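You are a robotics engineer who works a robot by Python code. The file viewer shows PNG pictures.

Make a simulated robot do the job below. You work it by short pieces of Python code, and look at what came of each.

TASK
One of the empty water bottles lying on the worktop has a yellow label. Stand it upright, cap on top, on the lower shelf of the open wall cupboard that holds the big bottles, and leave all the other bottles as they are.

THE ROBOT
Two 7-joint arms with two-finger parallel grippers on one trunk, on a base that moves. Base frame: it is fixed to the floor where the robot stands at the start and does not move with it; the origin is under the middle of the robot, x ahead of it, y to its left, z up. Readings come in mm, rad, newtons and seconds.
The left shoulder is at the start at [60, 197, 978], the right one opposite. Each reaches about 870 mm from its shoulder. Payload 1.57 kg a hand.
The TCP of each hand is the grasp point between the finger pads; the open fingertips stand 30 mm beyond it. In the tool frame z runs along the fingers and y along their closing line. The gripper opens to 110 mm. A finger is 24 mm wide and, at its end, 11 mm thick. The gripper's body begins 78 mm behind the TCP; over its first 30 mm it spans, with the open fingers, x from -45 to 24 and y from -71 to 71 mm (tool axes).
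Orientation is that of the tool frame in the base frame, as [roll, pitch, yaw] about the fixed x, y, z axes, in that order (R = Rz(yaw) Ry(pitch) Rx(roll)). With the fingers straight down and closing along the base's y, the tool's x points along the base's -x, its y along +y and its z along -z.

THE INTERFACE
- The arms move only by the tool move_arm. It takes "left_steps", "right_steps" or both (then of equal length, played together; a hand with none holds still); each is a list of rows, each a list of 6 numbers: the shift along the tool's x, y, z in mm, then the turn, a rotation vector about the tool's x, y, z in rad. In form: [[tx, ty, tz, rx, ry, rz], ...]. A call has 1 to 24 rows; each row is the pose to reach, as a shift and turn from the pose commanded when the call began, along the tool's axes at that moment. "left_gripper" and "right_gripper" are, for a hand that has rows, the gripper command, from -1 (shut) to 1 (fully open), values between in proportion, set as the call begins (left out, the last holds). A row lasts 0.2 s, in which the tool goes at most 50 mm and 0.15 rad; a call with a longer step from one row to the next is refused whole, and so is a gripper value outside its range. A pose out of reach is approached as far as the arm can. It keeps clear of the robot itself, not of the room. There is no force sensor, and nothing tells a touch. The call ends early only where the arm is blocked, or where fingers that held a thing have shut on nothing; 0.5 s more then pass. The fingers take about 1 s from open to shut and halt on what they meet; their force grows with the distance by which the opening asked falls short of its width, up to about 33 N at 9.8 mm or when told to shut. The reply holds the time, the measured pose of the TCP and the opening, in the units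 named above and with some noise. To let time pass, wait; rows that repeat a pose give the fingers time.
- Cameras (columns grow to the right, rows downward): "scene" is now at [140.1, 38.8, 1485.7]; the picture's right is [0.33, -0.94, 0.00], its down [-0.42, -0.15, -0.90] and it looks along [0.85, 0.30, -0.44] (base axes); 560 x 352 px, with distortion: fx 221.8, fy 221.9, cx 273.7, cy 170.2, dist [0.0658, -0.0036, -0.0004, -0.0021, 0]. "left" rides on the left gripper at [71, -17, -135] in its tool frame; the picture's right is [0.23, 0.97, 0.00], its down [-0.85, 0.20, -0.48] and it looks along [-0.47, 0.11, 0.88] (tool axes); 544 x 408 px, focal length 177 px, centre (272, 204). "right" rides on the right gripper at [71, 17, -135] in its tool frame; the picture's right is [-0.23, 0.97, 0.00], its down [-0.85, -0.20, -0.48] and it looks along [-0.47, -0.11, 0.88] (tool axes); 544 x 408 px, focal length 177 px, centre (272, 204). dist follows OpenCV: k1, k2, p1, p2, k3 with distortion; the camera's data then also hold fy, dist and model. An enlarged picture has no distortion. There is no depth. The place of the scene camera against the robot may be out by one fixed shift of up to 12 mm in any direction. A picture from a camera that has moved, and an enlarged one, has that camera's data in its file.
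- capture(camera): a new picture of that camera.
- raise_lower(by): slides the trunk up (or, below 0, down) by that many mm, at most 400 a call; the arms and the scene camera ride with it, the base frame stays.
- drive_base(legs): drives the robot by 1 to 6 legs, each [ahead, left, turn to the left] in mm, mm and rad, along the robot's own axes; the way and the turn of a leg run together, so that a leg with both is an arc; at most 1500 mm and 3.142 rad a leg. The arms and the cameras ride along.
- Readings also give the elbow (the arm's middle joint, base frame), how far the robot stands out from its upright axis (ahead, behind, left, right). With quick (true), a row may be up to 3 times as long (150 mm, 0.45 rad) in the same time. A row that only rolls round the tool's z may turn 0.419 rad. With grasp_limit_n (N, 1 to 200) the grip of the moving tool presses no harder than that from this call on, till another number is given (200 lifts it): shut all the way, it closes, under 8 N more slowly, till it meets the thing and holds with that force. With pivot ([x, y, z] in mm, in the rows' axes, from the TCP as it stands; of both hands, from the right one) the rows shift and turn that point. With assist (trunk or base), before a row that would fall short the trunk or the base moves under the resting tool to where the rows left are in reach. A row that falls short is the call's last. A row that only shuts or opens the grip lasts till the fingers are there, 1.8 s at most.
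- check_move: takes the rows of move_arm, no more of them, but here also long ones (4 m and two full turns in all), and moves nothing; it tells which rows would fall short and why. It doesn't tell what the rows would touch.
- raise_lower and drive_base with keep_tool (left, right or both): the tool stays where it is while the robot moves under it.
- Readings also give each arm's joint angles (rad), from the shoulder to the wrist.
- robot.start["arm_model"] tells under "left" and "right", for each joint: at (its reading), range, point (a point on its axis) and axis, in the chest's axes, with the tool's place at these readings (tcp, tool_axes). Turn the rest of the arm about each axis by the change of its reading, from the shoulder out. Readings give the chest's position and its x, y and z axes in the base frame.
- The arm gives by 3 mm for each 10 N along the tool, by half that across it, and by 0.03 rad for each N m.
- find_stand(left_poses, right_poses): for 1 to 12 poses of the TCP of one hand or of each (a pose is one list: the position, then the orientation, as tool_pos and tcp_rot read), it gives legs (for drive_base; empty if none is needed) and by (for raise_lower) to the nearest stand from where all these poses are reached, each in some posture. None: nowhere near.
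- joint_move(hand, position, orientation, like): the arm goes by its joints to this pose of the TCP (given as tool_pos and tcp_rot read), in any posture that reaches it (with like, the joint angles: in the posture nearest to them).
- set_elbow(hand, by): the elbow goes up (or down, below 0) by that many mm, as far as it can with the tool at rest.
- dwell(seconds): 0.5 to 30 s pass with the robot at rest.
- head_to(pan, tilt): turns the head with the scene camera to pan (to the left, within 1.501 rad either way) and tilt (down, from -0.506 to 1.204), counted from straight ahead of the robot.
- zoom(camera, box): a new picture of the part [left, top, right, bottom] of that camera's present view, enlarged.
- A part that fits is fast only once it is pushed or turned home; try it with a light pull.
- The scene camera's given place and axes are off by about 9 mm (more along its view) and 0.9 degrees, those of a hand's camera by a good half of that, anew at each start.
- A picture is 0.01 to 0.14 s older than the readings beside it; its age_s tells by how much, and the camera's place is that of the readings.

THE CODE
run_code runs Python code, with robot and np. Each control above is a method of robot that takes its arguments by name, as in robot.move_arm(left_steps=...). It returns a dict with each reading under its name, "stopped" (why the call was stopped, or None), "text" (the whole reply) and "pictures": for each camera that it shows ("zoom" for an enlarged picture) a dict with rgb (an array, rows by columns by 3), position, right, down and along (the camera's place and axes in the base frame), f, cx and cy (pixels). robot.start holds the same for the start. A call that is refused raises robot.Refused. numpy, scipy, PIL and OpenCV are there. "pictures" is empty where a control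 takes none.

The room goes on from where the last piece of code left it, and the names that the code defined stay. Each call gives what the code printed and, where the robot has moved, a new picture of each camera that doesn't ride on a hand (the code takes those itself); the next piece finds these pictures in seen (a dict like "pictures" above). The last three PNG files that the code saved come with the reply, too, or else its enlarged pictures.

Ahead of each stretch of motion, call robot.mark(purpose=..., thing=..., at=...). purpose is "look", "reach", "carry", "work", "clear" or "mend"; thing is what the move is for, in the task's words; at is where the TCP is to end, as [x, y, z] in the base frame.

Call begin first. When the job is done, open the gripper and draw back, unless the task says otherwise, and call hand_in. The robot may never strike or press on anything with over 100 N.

Request:
begin()

```text
The code runs in /workdir/runs/start0.
clock: 0.0
left_tool_pos: [487.4, 315.8, 998.6]
left_tcp_rot: [3.141, 0.0, 3.141]
left_finger_gap: 110.1
left_joint angles: [0.253, 0.314, -0.021, 1.433, 0.007, 1.395, -0.274]
left_elbow: [186.5, 231.8, 1262.3]
right_tool_pos: [370.1, -87.1, 998.7]
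right_tcp_rot: [3.141, -0.001, 3.14]
right_finger_gap: 110.0
right_joint angles: [-0.161, -0.049, 0.175, 1.885, 0.009, 1.304, 0.333]
right_elbow: [78.4, -188.9, 1289.5]
trunk travel left (down, up): [-473.0, 517.0]
robot x, y, heading: [0.2, 1.8, -0.006]
stands out: [532.0, 290.0, 386.0, 274.0]
chest position: [1.6, 0.4, 977.2]
chest axes: [[1.0, 0.0, -0.0017], [0.0, 1.0, -0.0007], [0.0017, 0.0007, 1.0]]
head pan, tilt: [0.337, 0.457]
at 0 s; pictures: scene
```

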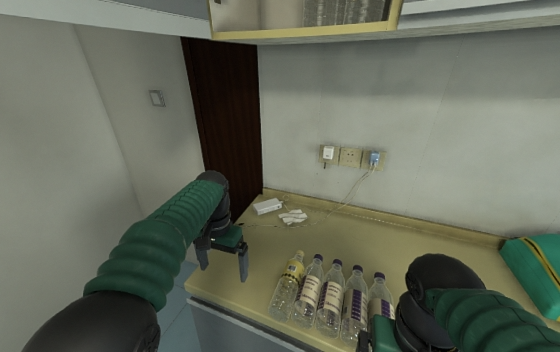

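```python
print(robot.start.keys())
print(robot.start['arm_model'])
p=robot.start['pictures']['scene']
print({k:v for k,v in p.items() if k!='rgb'})
z1=robot.zoom(camera='scene',box=[250,235,410,345])
z2=robot.zoom(camera='scene',box=[190,0,430,100])
print(z1['text'])
```

```text
dict_keys(['stopped', 'text', 'clock', 'left_tool_pos', 'left_tcp_rot', 'left_finger_gap', 'left_joint angles', 'left_elbow', 'right_tool_pos', 'right_tcp_rot', 'right_finger_gap', 'right_joint angles', 'right_elbow', 'trunk travel left (down, up)', 'robot x, y, heading', 'stands out', 'chest position', 'chest axes', 'head pan, tilt', 'pictures', 'arm_model'])
{'left': {'at': [0.25307, 0.31468, -0.02077, 1.43239, 0.00663, 1.39382, -0.27384], 'range': [[-2.25147, 2.25147], [-0.31416, 2.70526], [-2.56563, 2.56563], [0.03491, 2.56563], [-2.86234, 2.86234], [-2.00713, 2.00713], [-3.00197, 3.00197]], 'point': [[58.5, 196.6, -98.8], [58.3, 196.5, 1.2], [86.1, 203.7, 89.9], [183.4, 229.6, 285.8], [283.3, 257.4, 303.6], [482.7, 313.5, 267.0], [482.9, 313.5, 197.0]], 'axis': [[-0.0017, -0.0007, 1.0], [-0.2504, 0.9681, 0.0002], [-0.2981, -0.0769, -0.9514], [-0.2694, 0.963, 0.0066], [-0.9481, -0.2665, 0.1736], [-0.2706, 0.9627, 0.0001], [-0.0023, -0.0007, 1.0]], 'slides': [False, False, False, False, False, False, False], 'tcp': [483.3, 313.6, 24.0], 'tool_axes': [[-1.0, -0.0001, -0.0023], [-0.0001, 1.0, 0.0007], [0.0023, 0.0007, -1.0]]}, 'right': {'at': [-0.16127, -0.04957, 0.17418, 1.88548, 0.00855, 1.30428, 0.33283], 'range': [[-2.25147, 2.25147], [-0.31416, 2.70526], [-2.56563, 2.56563], [0.03491, 2.56563], [-2.86234, 2.86234], [-2.00713, 2.00713], [-3.00197, 3.00197]], 'point': [[58.5, -197.8, -99.1], [58.3, -197.9, 0.9], [53.6, -198.7, 94.0], [76.0, -188.9, 312.9], [175.0, -154.3, 321.4], [367.0, -87.9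, 266.5], [367.1, -87.9, 196.5]], 'axis': [[0.0017, 0.0007, -1.0], [-0.1606, 0.987, 0.0004], [-0.0507, -0.0086, 0.9987], [-0.3289, 0.9443, -0.0085], [0.9124, 0.3155, -0.2609], [-0.3269, 0.9451, -0.0003], [0.0025, 0.0005, -1.0]], 'slides': [False, False, False, False, False, False, False], 'tcp': [367.6, -87.8, 23.5], 'tool_axes': [[-1.0, -0.0001, -0.0025], [-0.0001, 1.0, 0.0005], [0.0025, 0.0005, -1.0]]}}
{'position': array([ 140.1,   38.8, 1485.7]), 'right': array([ 3.310e-01, -9.436e-01,  1.000e-04]), 'down': array([-0.4181, -0.1467, -0.8965]), 'along': array([ 0.8459,  0.2967, -0.4431]), 'f': 221.8, 'cx': 273.7, 'cy': 170.2, 'fy': 221.9, 'dist': array([ 0.0658, -0.0036, -0.0004, -0.0021,  0.    ]), 'model': 'radial', 'age_s': 0.024}
3.32 times; it has an f, cx and cy of its own
at 0 s; pictures: 002_zoom.png, 003_zoom.png
```

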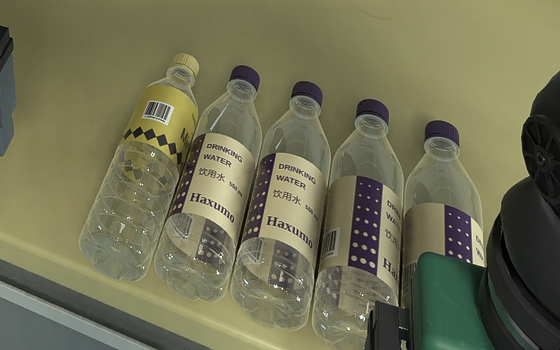

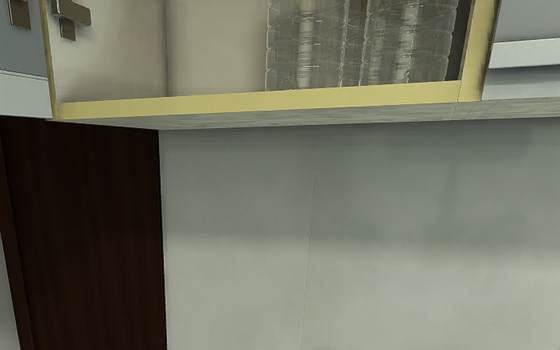

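```python
from PIL import Image
import cv2
from scipy.spatial.transform import Rotation as Rot
def save(p,name,s=1):
    im=Image.fromarray(p['rgb'])
    if s!=1: im=im.resize((int(im.width*s),int(im.height*s)),Image.LANCZOS)
    im.save(name)
def info(p): return {k:(np.round(v,4).tolist() if isinstance(v,np.ndarray) else v) for k,v in p.items() if k!='rgb'}
S0=robot.start['pictures']['scene']
L0=robot.capture(camera='left')['pictures']['left']
R0=robot.capture(camera='right')['pictures']['right']
save(S0,'s0.png',2);save(L0,'l0.png',2);save(R0,'r0.png',2)
print(info(L0),info(R0))
```

```text
{'position': [415.0, 297.4, 1133.4], 'right': [-0.2278, 0.9737, -0.0002], 'down': [0.8558, 0.2003, 0.4769], 'along': [0.4644, 0.1085, -0.879], 'f': 177.3, 'cx': 272.0, 'cy': 204.0, 'age_s': 0.034} {'position': [297.6, -70.7, 1134.0], 'right': [0.2247, 0.9745, -0.0004], 'down': [0.8559, -0.1972, 0.4782], 'along': [0.4659, -0.1078, -0.8782], 'f': 177.3, 'cx': 272.0, 'cy': 204.0, 'age_s': 0.047}
at 0 s; pictures: s0.png, l0.png, r0.png
```

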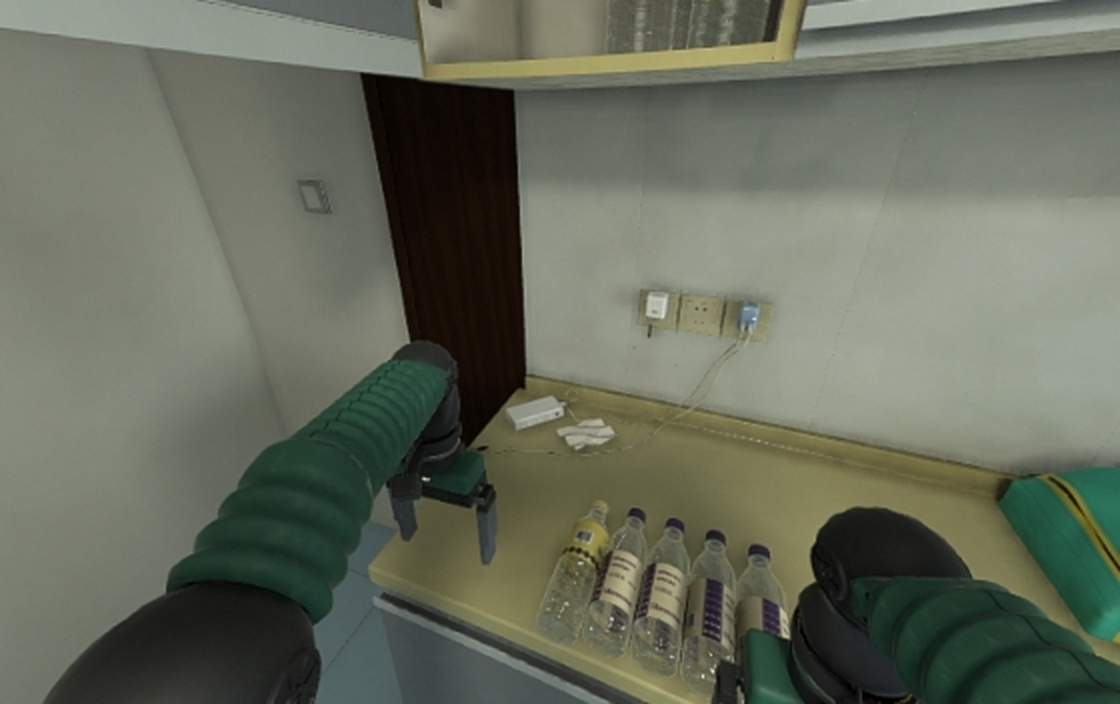

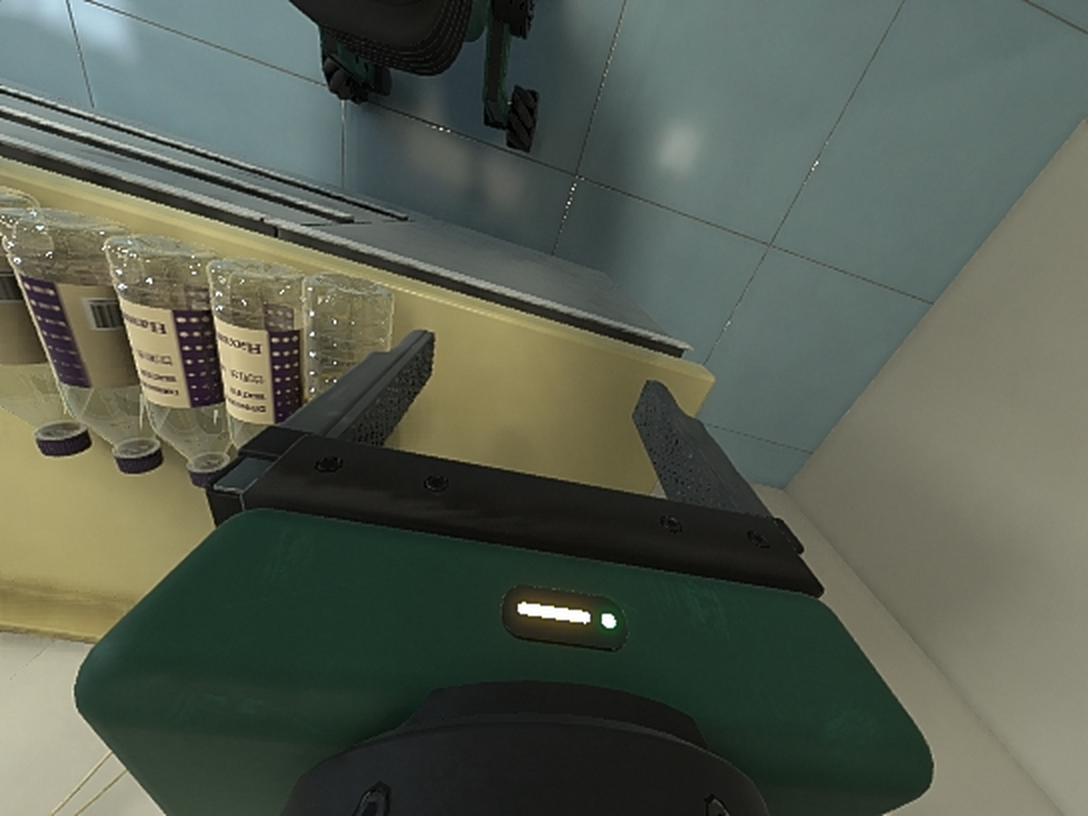

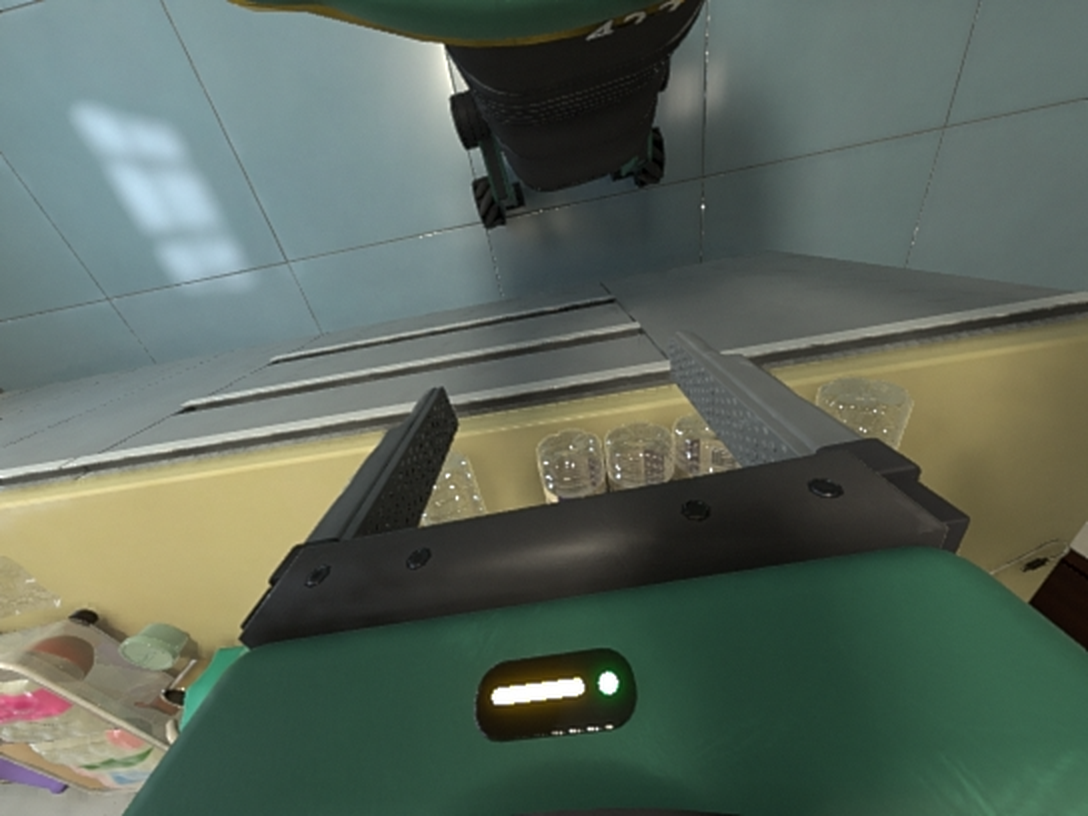

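```python
def zoom(cam,box):
    r=robot.zoom(camera=cam,box=box); return r['pictures']['zoom']
Z_b=zoom('scene',[255,245,345,325])
ZL_b=zoom('left',[0,90,230,260])
Z_corner=zoom('scene',[170,240,300,340])
Z_cup0=z2['pictures']['zoom']
Z_all=z1['pictures']['zoom']
save(Z_b,'zb.png',2);save(ZL_b,'zlb.png',2);save(Z_corner,'zc.png',2)
print(info(Z_b),info(ZL_b),info(Z_corner),Z_b['rgb'].shape,ZL_b['rgb'].shape)
```

```text
{'position': [140.1, 38.8, 1485.7], 'right': [0.331, -0.9436, 0.0001], 'down': [-0.4181, -0.1467, -0.8965], 'along': [0.8459, 0.2967, -0.4431], 'f': 1014.6, 'cx': 160.8, 'cy': -337.9, 'age_s': 0.024} {'position': [415.0, 297.4, 1133.4], 'right': [-0.2278, 0.9737, -0.0002], 'down': [0.8558, 0.2003, 0.4769], 'along': [0.4644, 0.1085, -0.879], 'f': 419.2, 'cx': 643.3, 'cy': 272.6, 'age_s': 0.034} {'position': [140.1, 38.8, 1485.7], 'right': [0.331, -0.9436, 0.0001], 'down': [-0.4181, -0.1467, -0.8965], 'along': [0.8459, 0.2967, -0.4431], 'f': 810.1, 'cx': 417.3, 'cy': -249.6, 'age_s': 0.024} (350, 560, 3) (408, 544, 3)
at 0 s; pictures: zb.png, zlb.png, zc.png
```

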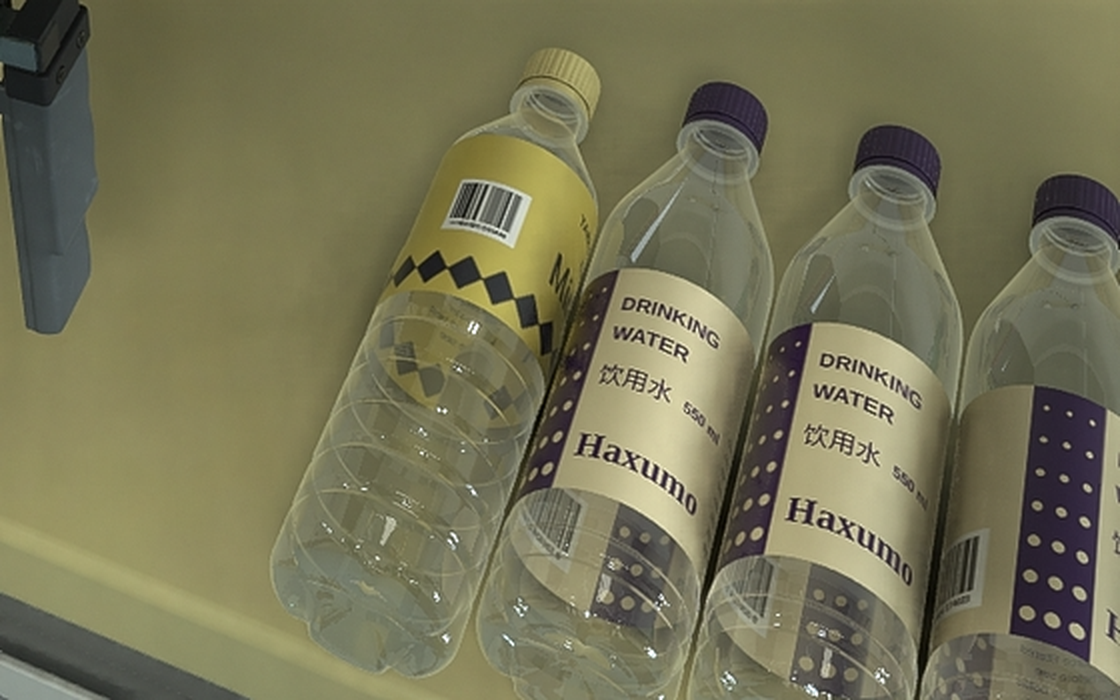

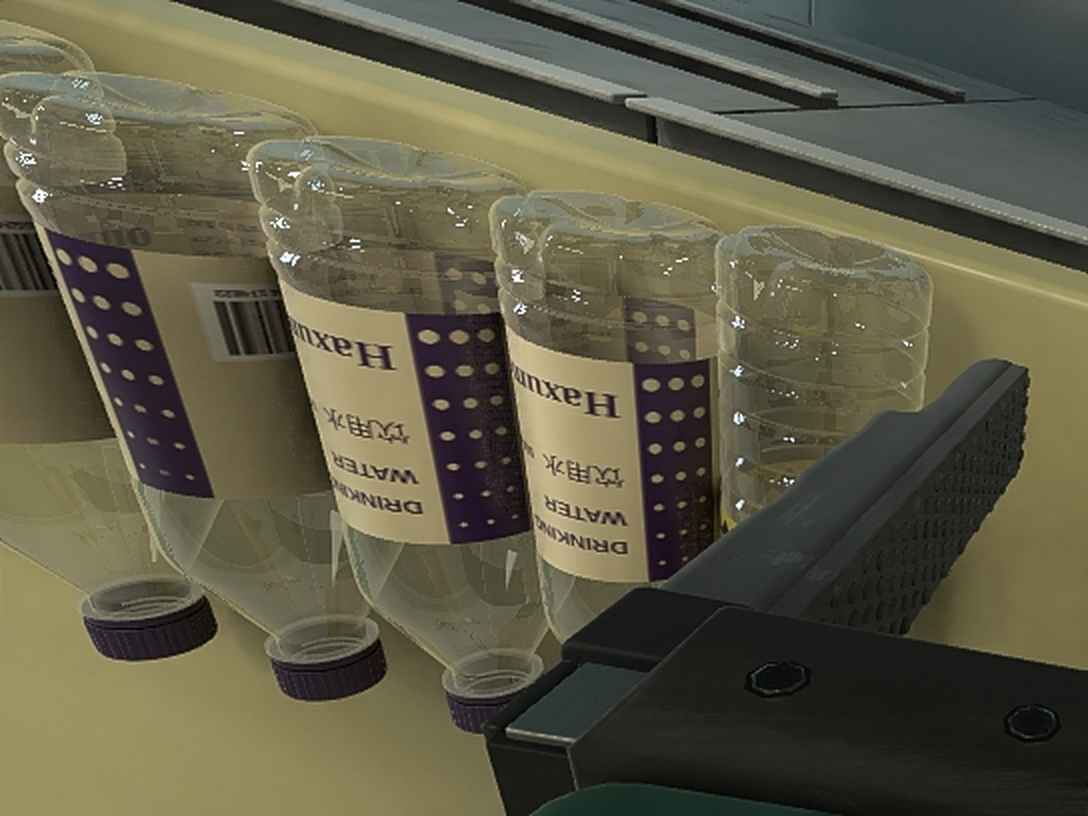

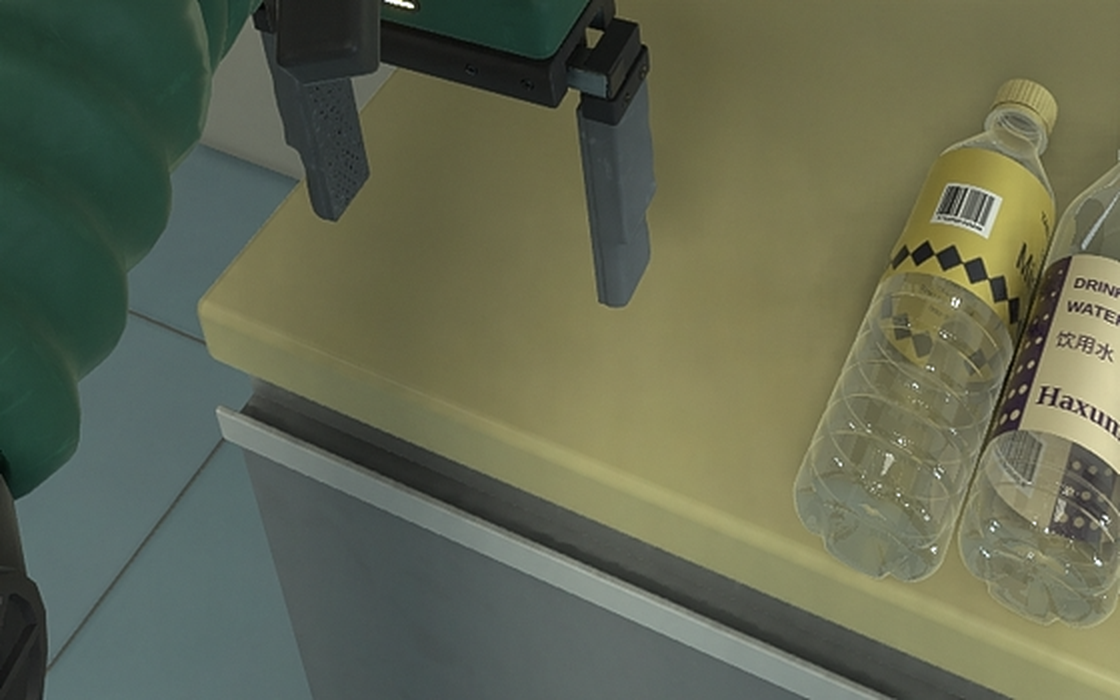

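```python
def ray(p,u,v,s=1):
    u=(u+0.5)/s-0.5; v=(v+0.5)/s-0.5
    if 'dist' in p and p.get('dist') is not None:
        K=np.array([[p['f'],0,p['cx']],[0,p.get('fy',p['f']),p['cy']],[0,0,1]])
        x,y=cv2.undistortPoints(np.array([[[u,v]]],float),K,np.array(p['dist'],float))[0,0]
    else: x,y=(u-p['cx'])/p['f'],(v-p['cy'])/p['f']
    d=x*np.array(p['right'])+y*np.array(p['down'])+np.array(p['along'])
    return np.array(p['position'],float),d/np.linalg.norm(d)
def tri(*rs):
    A=np.zeros((3,3));b=np.zeros(3)
    for o,d in rs:
        M=np.eye(3)-np.outer(d,d);A+=M;b+=M@o
    X=np.linalg.solve(A,b)
    return X.round(1),[round(float(np.linalg.norm(np.cross(X-o,d))),1) for o,d in rs]
def hit(r,ax,val):
    o,d=r; return (o+d*(val-o[ax])/d[ax]).round(1)
def proj(p,X,s=1):
    X=np.array(X,float)-p['position']; c=np.array([X@p['right'],X@p['down'],X@p['along']])
    if p.get('dist') is not None:
        K=np.array([[p['f'],0,p['cx']],[0,p.get('fy',p['f']),p['cy']],[0,0,1]])
        uv=cv2.projectPoints(c.reshape(1,1,3),np.zeros(3),np.zeros(3),K,np.array(p['dist'],float))[0][0,0]
    else: uv=np.array([c[0]/c[2]*p['f']+p['cx'],c[1]/c[2]*p['f']+p['cy']])
    return (uv+0.5)*s-0.5
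print('corner',tri(ray(Z_corner,200,303,2),ray(L0,714,378,2)))
print('cap3',tri(ray(Z_b,897,160,2),ray(ZL_b,329,667,2)))
print('cap4',tri(ray(Z_b,1076,210,2),ray(ZL_b,150,625,2)))
print('cap2',tri(ray(Z_b,726,117,2),ray(ZL_b,495,700,2)))
print('or cap2->3',tri(ray(Z_b,897,160,2),ray(ZL_b,495,700,2)))
print('or cap3->4',tri(ray(Z_b,1076,210,2),ray(ZL_b,329,667,2)))
print('fingertip R',proj(Z_corner,[487.4,315.8-60,968.6],2),'L',proj(Z_corner,[487.4,315.8+60,968.6],2))
robot.mark(purpose='look',thing='open wall cupboard with the big bottles',at=[487.4,315.8,998.6])
r=robot.head_to(pan=0.25,tilt=-0.2);print(r['text'])
```

```text
corner (array([498.2, 458.8, 862.4]), [2.2, 2.2])
cap3 (array([669.3,  16.3, 907.8]), [12.4, 12.4])
cap4 (array([668.9, -42.6, 904.8]), [13.7, 13.7])
cap2 (array([665. ,  74.6, 912.9]), [11.5, 11.5])
or cap2->3 (array([728.9,  13.9, 849.4]), [9.2, 9.2])
or cap3->4 (array([725.7, -50.7, 850.4]), [9.8, 9.8])
fingertip R [587.20681487 291.79658132] L [306.85102026 200.82338049]
clock: 1.4
left_tool_pos: [487.5, 316.2, 999.0]
left_tcp_rot: [-3.141, 0.0, 3.141]
left_finger_gap: 110.1
left_joint angles: [0.253, 0.316, -0.021, 1.429, 0.007, 1.396, -0.276]
left_elbow: [188.3, 228.3, 1261.6]
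right_tool_pos: [370.2, -86.7, 998.5]
right_tcp_rot: [-3.141, -0.001, 3.14]
right_finger_gap: 110.0
right_joint angles: [-0.162, -0.047, 0.175, 1.885, 0.009, 1.306, 0.335]
right_elbow: [80.0, -188.0, 1289.9]
trunk travel left (down, up): [-473.0, 517.0]
robot x, y, heading: [0.2, 1.8, -0.006]
stands out: [532.0, 290.0, 386.0, 274.0]
chest position: [1.6, 0.4, 977.2]
chest axes: [[1.0, 0.0, -0.0017], [0.0, 1.0, -0.0007], [0.0017, 0.0007, 1.0]]
head pan, tilt: [0.25, -0.199]
at 1 s; pictures: scene
```

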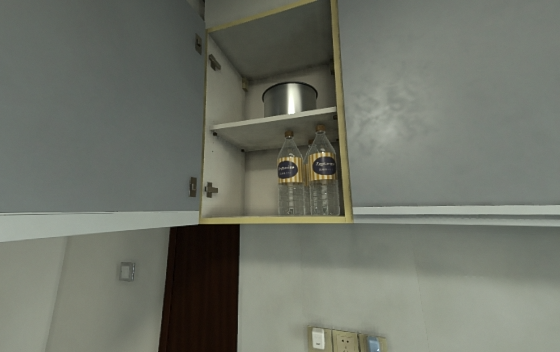

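```python
S1=seen['scene'];print(info(S1))
Z_cup1=zoom('scene',[180,110,380,235])
Z_door1=zoom('scene',[0,150,220,290])
save(S1,'s1.png',2);save(Z_cup1,'zcup1.png',2);save(Z_door1,'zd1.png',2)
```

```text
{'position': [136.9, 27.7, 1561.2], 'right': [0.2474, -0.9689, 0.0002], 'down': [0.1901, 0.0483, -0.9806], 'along': [0.9501, 0.2427, 0.1962], 'f': 221.8, 'cx': 273.7, 'cy': 170.2, 'fy': 221.9, 'dist': [0.0658, -0.0036, -0.0004, -0.0021, 0.0], 'model': 'radial', 'age_s': 0.034}
at 1 s; pictures: s1.png, zcup1.png, zd1.png
```

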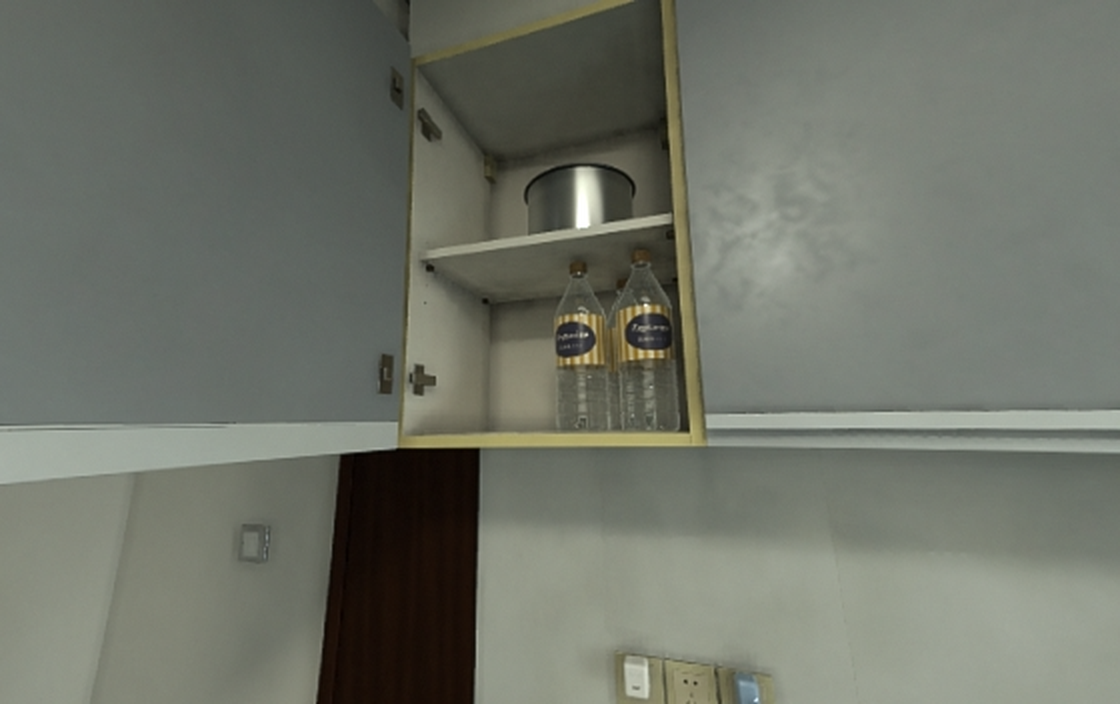

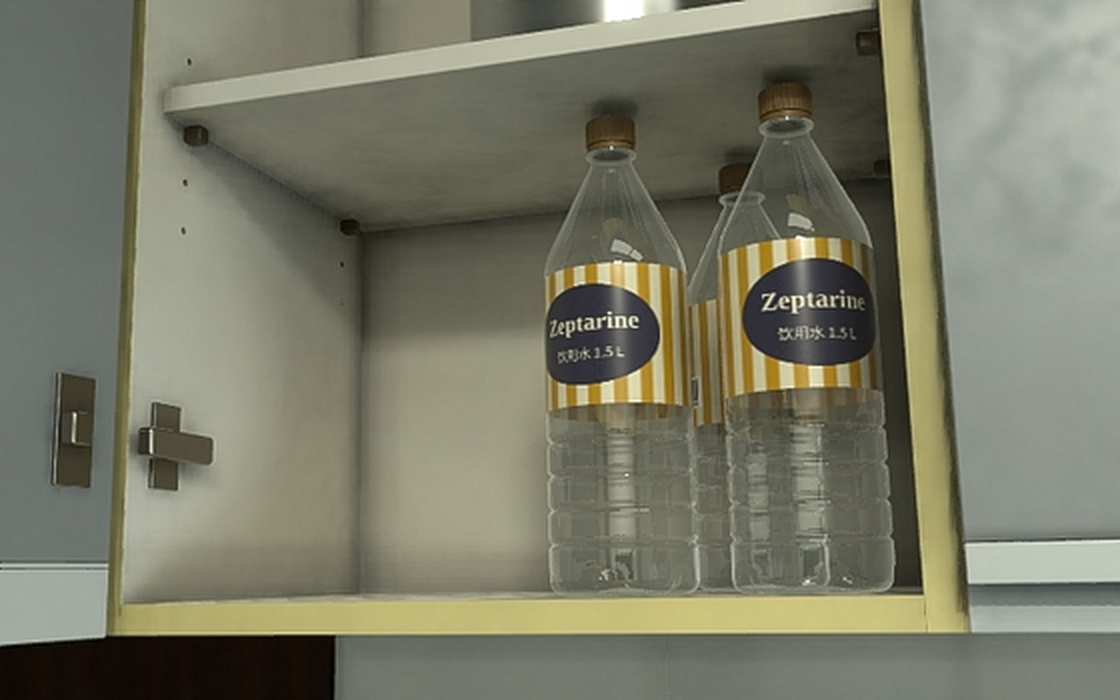

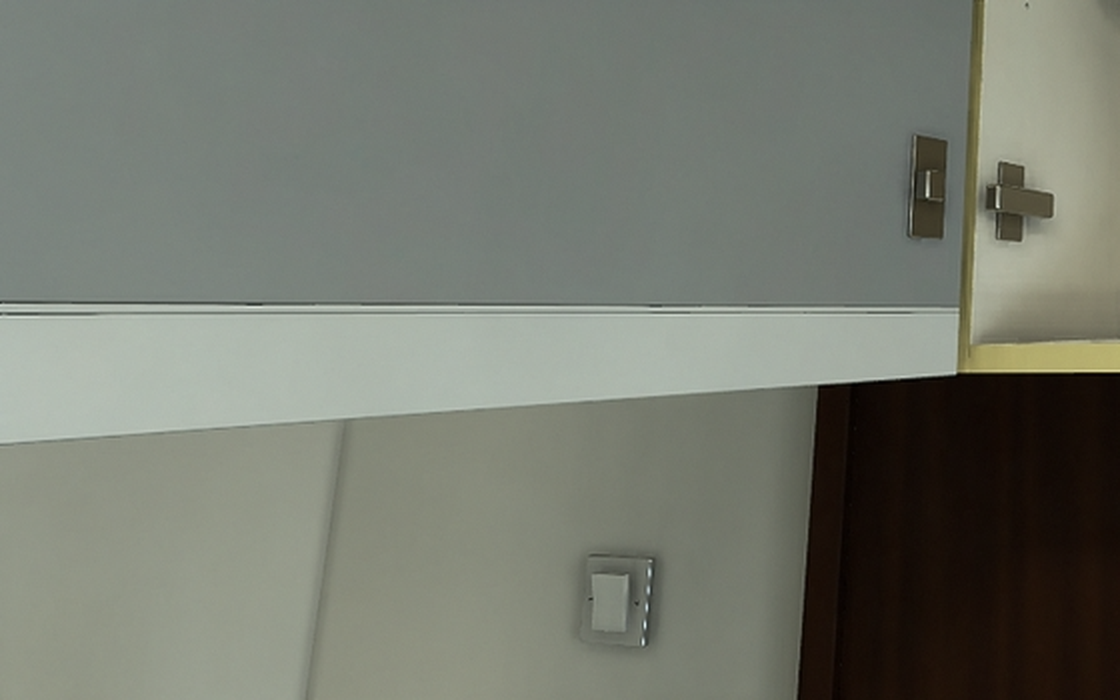

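```python
save(Z_cup0,'zcup0.png',2)
print(info(Z_cup0),info(Z_cup1))
print('BL',tri(ray(Z_cup0,52,120),ray(Z_cup1,107,635,2)))
print('inner BR',tri(ray(Z_cup0,461,80),ray(Z_cup1,924,594,2)))
print('inner BL',tri(ray(Z_cup0,58,103),ray(Z_cup1,123,603,2)))
print('back BL',tri(ray(Z_cup0,158,130),ray(Z_cup1,335,637,2)))
print('socket',tri(ray(S0,657,304,2),ray(S1,637,678,2)))
print('switch',tri(ray(S0,315,196,2),ray(S1,255,543,2)))
for z in (800,815,830,850):
    print(z,'corner',hit(ray(Z_corner,200,303,2),2,z),hit(ray(L0,714,378,2),2,z),'back corner',hit(ray(S0,525,389,2),2,z), 'edge',hit(ray(L0,0,158,2),2,z),hit(ray(R0,0,490,2),2,z),hit(ray(R0,1087,320,2),2,z))
```

```text
{'position': [140.1, 38.8, 1485.7], 'right': [0.331, -0.9436, 0.0001], 'down': [-0.4181, -0.1467, -0.8965], 'along': [0.8459, 0.2967, -0.4431], 'f': 531.2, 'cx': 196.9, 'cy': 423.9, 'age_s': 0.024} {'position': [136.9, 27.7, 1561.2], 'right': [0.2474, -0.9689, 0.0002], 'down': [0.1901, 0.0483, -0.9806], 'along': [0.9501, 0.2427, 0.1962], 'f': 624.5, 'cx': 262.1, 'cy': 168.5, 'age_s': 0.034}
BL (array([ 812.7,  463. , 1533. ]), [6.0, 6.0])
inner BR (array([ 817.6,   -5.4, 1558.1]), [3.3, 3.3])
inner BL (array([ 819.7,  457. , 1551.7]), [5.3, 5.3])
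back BL (array([ 961.3,  380.3, 1527.2]), [6.6, 6.6])
socket (array([1096.6,  109.3, 1119.3]), [6.5, 6.5])
switch (array([1100.4, 1005.2, 1301.2]), [9.1, 9.1])
800 corner [533.9 498.1 800. ] [517.1 499.1 800. ] back corner [1134.8  457.   800. ] edge [ 472.5 -121.7  800. ] [ 435.8 -788.4  800. ] [497.  408.6 800. ]
815 corner [525.3 488.1 815. ] [512.6 490.  815. ] back corner [1113.   447.9  815. ] edge [ 469.9 -102.9  815. ] [ 429.6 -756.1  815. ] [488.1 387.  815. ]
830 corner [516.7 478.  830. ] [508. 481. 830.] back corner [1091.3  438.7  830. ] edge [467.3 -84.  830. ] [ 423.4 -723.9  830. ] [479.1 365.5 830. ]
850 corner [505.2 464.6 850. ] [501.8 468.9 850. ] back corner [1062.2  426.5  850. ] edge [463.9 -58.9 850. ] [ 415.1 -680.9  850. ] [467.2 336.8 850. ]
at 1 s; pictures: zcup0.png
```

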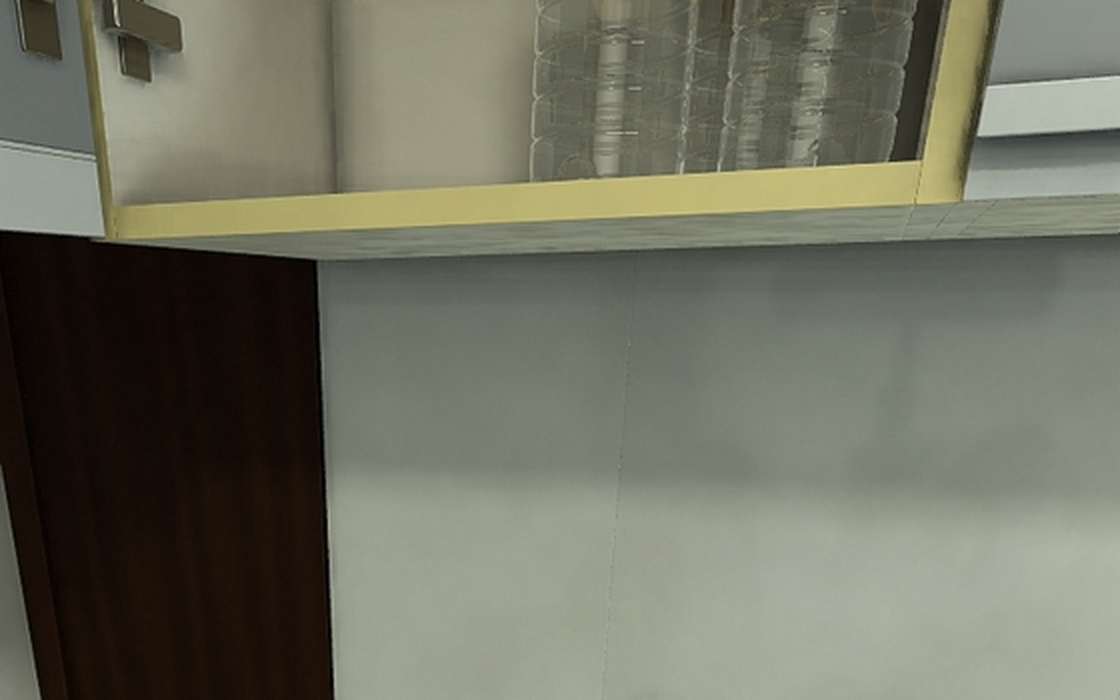

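```python
import time
def mosaic(cam,n=3,s=3,region=None):
    W,H=(560,352) if cam=='scene' else (544,408)
    l,t,r_,b=region or (0,0,W,H)
    base=robot.capture(camera=cam)['pictures'][cam]
    f=base['f']*s; cx=(base['cx']-l)*s; cy=(base['cy']-t)*s
    w,h=int((r_-l)*s),int((b-t)*s)
    acc=np.zeros((h,w,3));wt=np.zeros((h,w))
    tw,th=W/s,H/s
    nx=max(1,int(np.ceil((r_-l-tw)/(tw*0.85)))+1);ny=max(1,int(np.ceil((b-t-th)/(th*0.85)))+1)
    for x0 in np.linspace(l,max(l,r_-tw),nx):
        for y0 in np.linspace(t,max(t,b-th),ny):
            z=zoom(cam,[int(x0),int(y0),min(W,int(x0+tw)),min(H,int(y0+th))])
            k=f/z['f'];M=np.array([[k,0,cx-k*z['cx']],[0,k,cy-k*z['cy']]])
            hh,ww=z['rgb'].shape[:2]
            m=np.outer(np.minimum(np.arange(hh),np.arange(hh)[::-1]),np.minimum(np.arange(ww),np.arange(ww)[::-1])).astype(np.float32)
            im=cv2.warpAffine(z['rgb'].astype(np.float32),M,(w,h),flags=cv2.INTER_CUBIC,borderMode=cv2.BORDER_REPLICATE);mm=cv2.warpAffine(m,M,(w,h))
            acc+=im*mm[...,None];wt+=mm
    out={k:np.array(z[k]) for k in('position','right','down','along')}
    out.update(f=f,cx=cx,cy=cy,rgb=np.clip(acc/np.maximum(wt,1e-6)[...,None],0,255).astype(np.uint8),cam=cam)
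    return out
t=time.time()
M1=mosaic('scene',s=3);print(time.time()-t)
ML0=mosaic('left',s=2.5);MR0=mosaic('right',s=2.5);print(time.time()-t)
save(M1,'m1.png');save(ML0,'ml0.png');save(MR0,'mr0.png')
```

```text
10.695702314376831
21.278149127960205
at 1 s; pictures: m1.png, ml0.png, mr0.png
```

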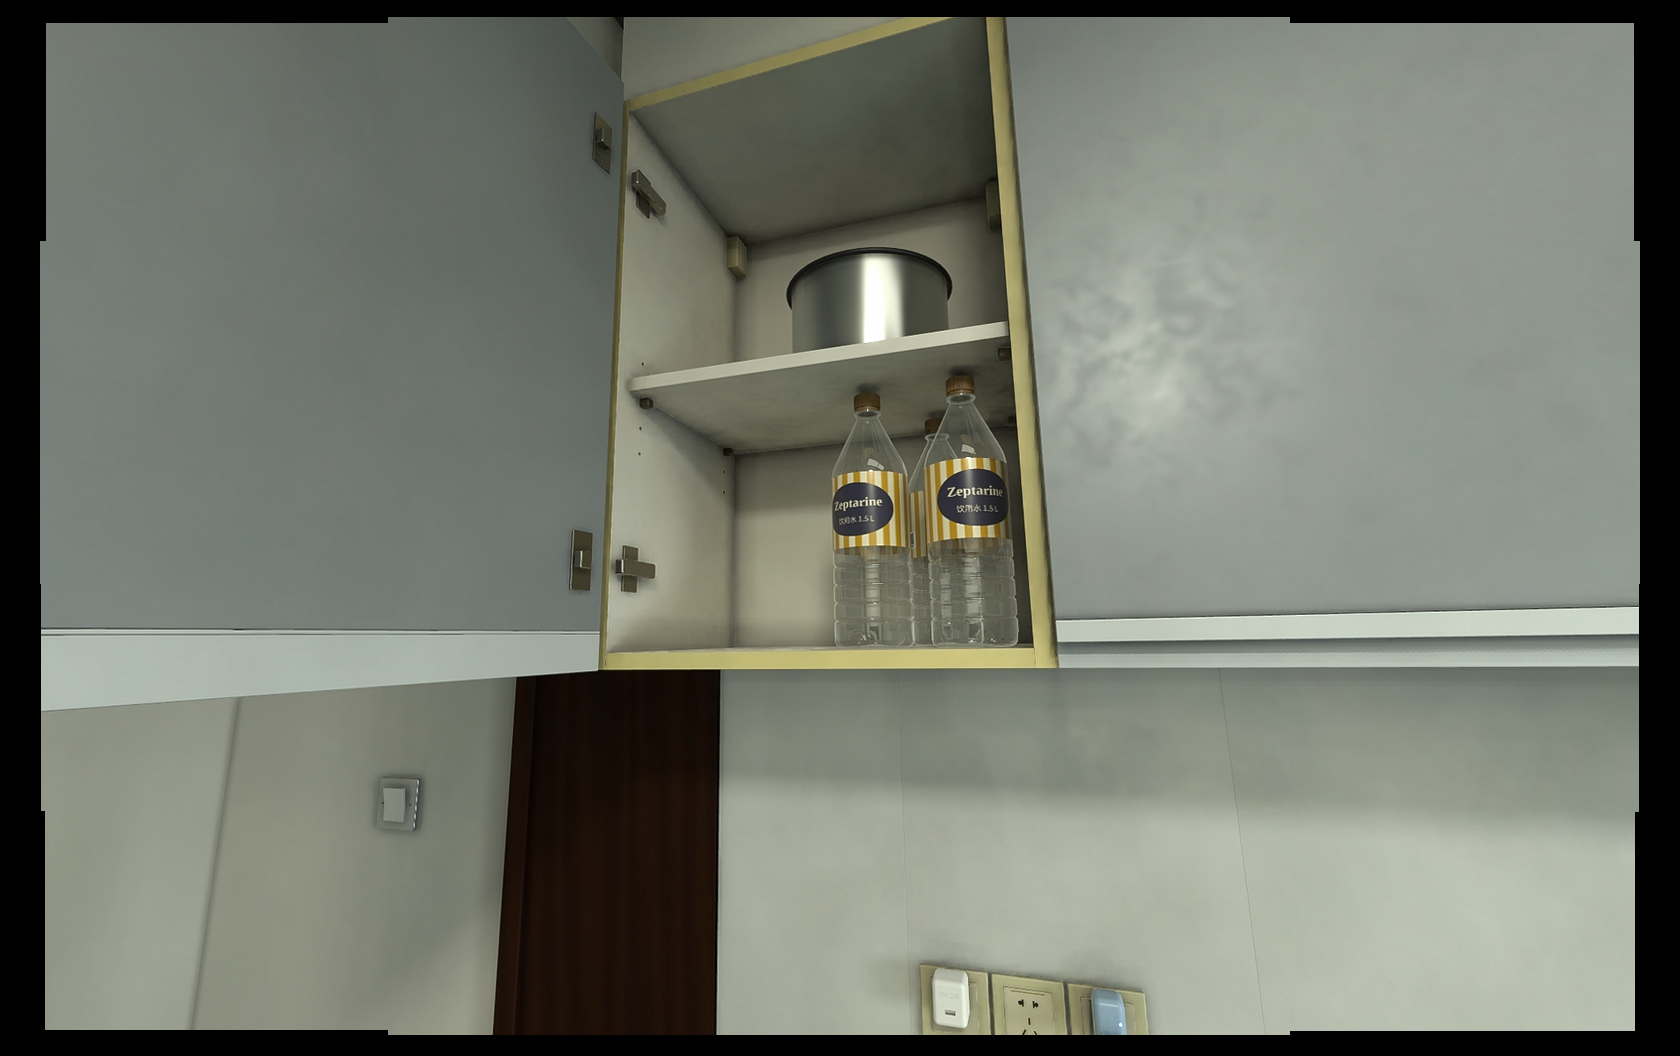

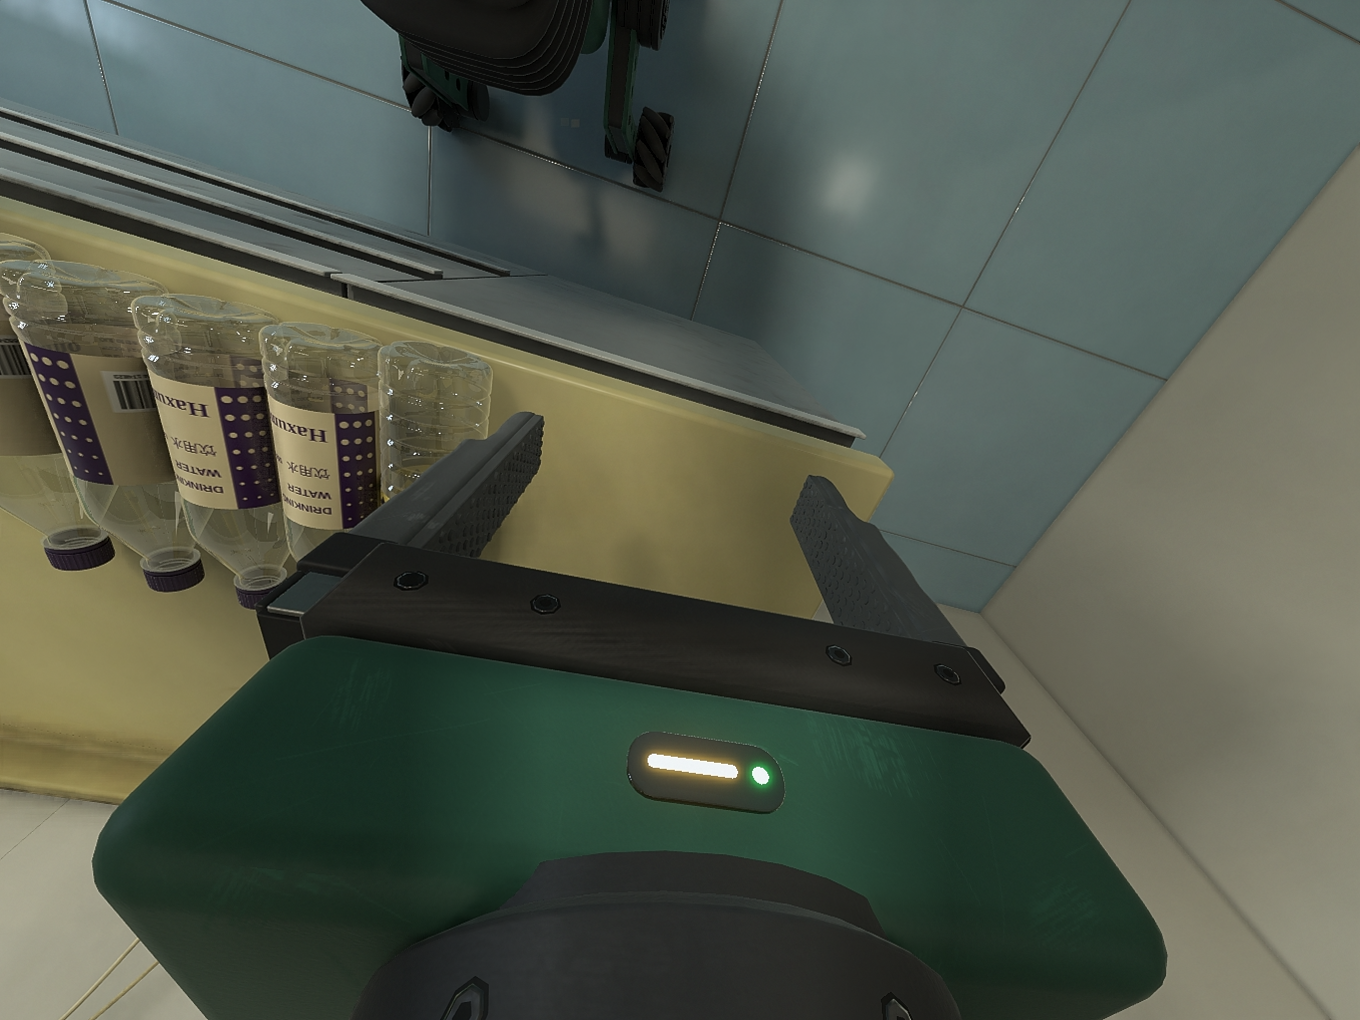

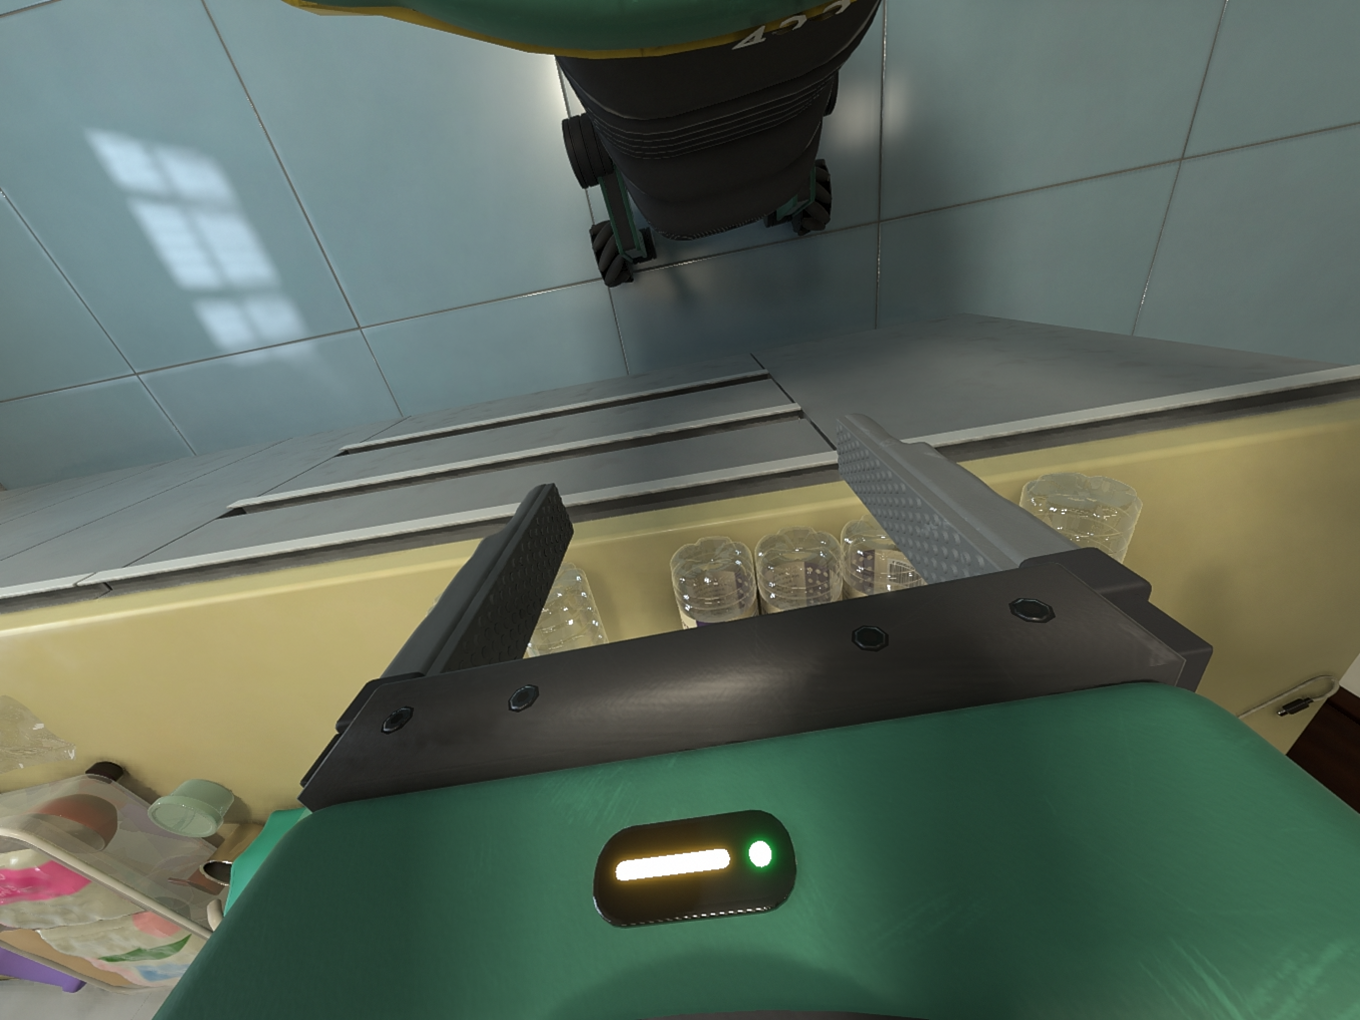

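```python
from scipy.optimize import least_squares
def axes(p): 
    A=np.array([p['right'],p['down'],p['along']]).T; u,_,vt=np.linalg.svd(A); return u@vt
def segs(p,minlen=60,mask=None):
    g=cv2.cvtColor(p['rgb'],cv2.COLOR_RGB2GRAY)
    L=cv2.createLineSegmentDetector().detect(g)[0].reshape(-1,4)
    out=[]
    blk=cv2.dilate((p['rgb'].sum(2)==0).astype(np.uint8),np.ones((9,9),np.uint8))
    for x1,y1,x2,y2 in L:
        ln=np.hypot(x2-x1,y2-y1)
        if ln<minlen: continue
        if blk[int(np.clip((y1+y2)/2,0,g.shape[0]-1)),int(np.clip((x1+x2)/2,0,g.shape[1]-1))]: continue
        if mask and mask((x1+x2)/2,(y1+y2)/2): continue
        d1=ray(p,x1,y1)[1];d2=ray(p,x2,y2)[1];n=np.cross(d1,d2);a=np.linalg.norm(n)
        out.append((n/a,a,(x1,y1,x2,y2)))
    return out
def manh(p,yaw0=-0.05,**k):
    S=segs(p,**k);rv=np.array([0,0,yaw0])
    for th in(0.04,0.015,0.007):
        R=Rot.from_rotvec(rv).as_matrix()
        sel=[(n,a,int(np.argmin(abs(n@R)))) for n,a,_ in S if np.sort(abs(n@R))[0]<th and np.sort(abs(n@R))[1]>0.05]
        sol=least_squares(lambda v:[a*(n@Rot.from_rotvec(v).as_matrix()[:,i]) for n,a,i in sel],rv,loss='soft_l1',f_scale=3e-4);rv=sol.x
    J=sol.jac;cov=np.linalg.inv(J.T@J)*np.mean(sol.fun**2)
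    print(len(sel),np.bincount([i for _,_,i in sel]),'room rotvec deg',np.degrees(rv).round(2),'sd',np.degrees(np.sqrt(np.diag(cov))).round(2))
    return rv
rvS=manh(M1)
rvL=manh(ML0,mask=lambda x,y:(y>400 and x<1050))
rvR=manh(MR0,mask=lambda x,y:(y>480 and x>400) or (x>830 and 410<y and x<1000))
rvS0=manh(Z_cup0,minlen=40)
rvS00=manh(S0,minlen=25)
```

```text
29 [ 1  6 22] room rotvec deg [-0.97 -0.43 -3.12] sd [0.07 0.12 0.13]
36 [ 7 25  4] room rotvec deg [-0.06  0.15 -3.38] sd [0.08 0.07 0.02]
49 [13 26 10] room rotvec deg [-0.26 -0.51 -2.85] sd [0.09 0.06 0.03]
14 [4 7 3] room rotvec deg [-0.33 -0.9  -5.33] sd [0.09 0.12 1.08]
25 [ 3 16  6] room rotvec deg [-0.52 -0.72 -2.69] sd [0.08 0.16 0.11]
at 1 s; pictures: none, as the robot has not moved
```

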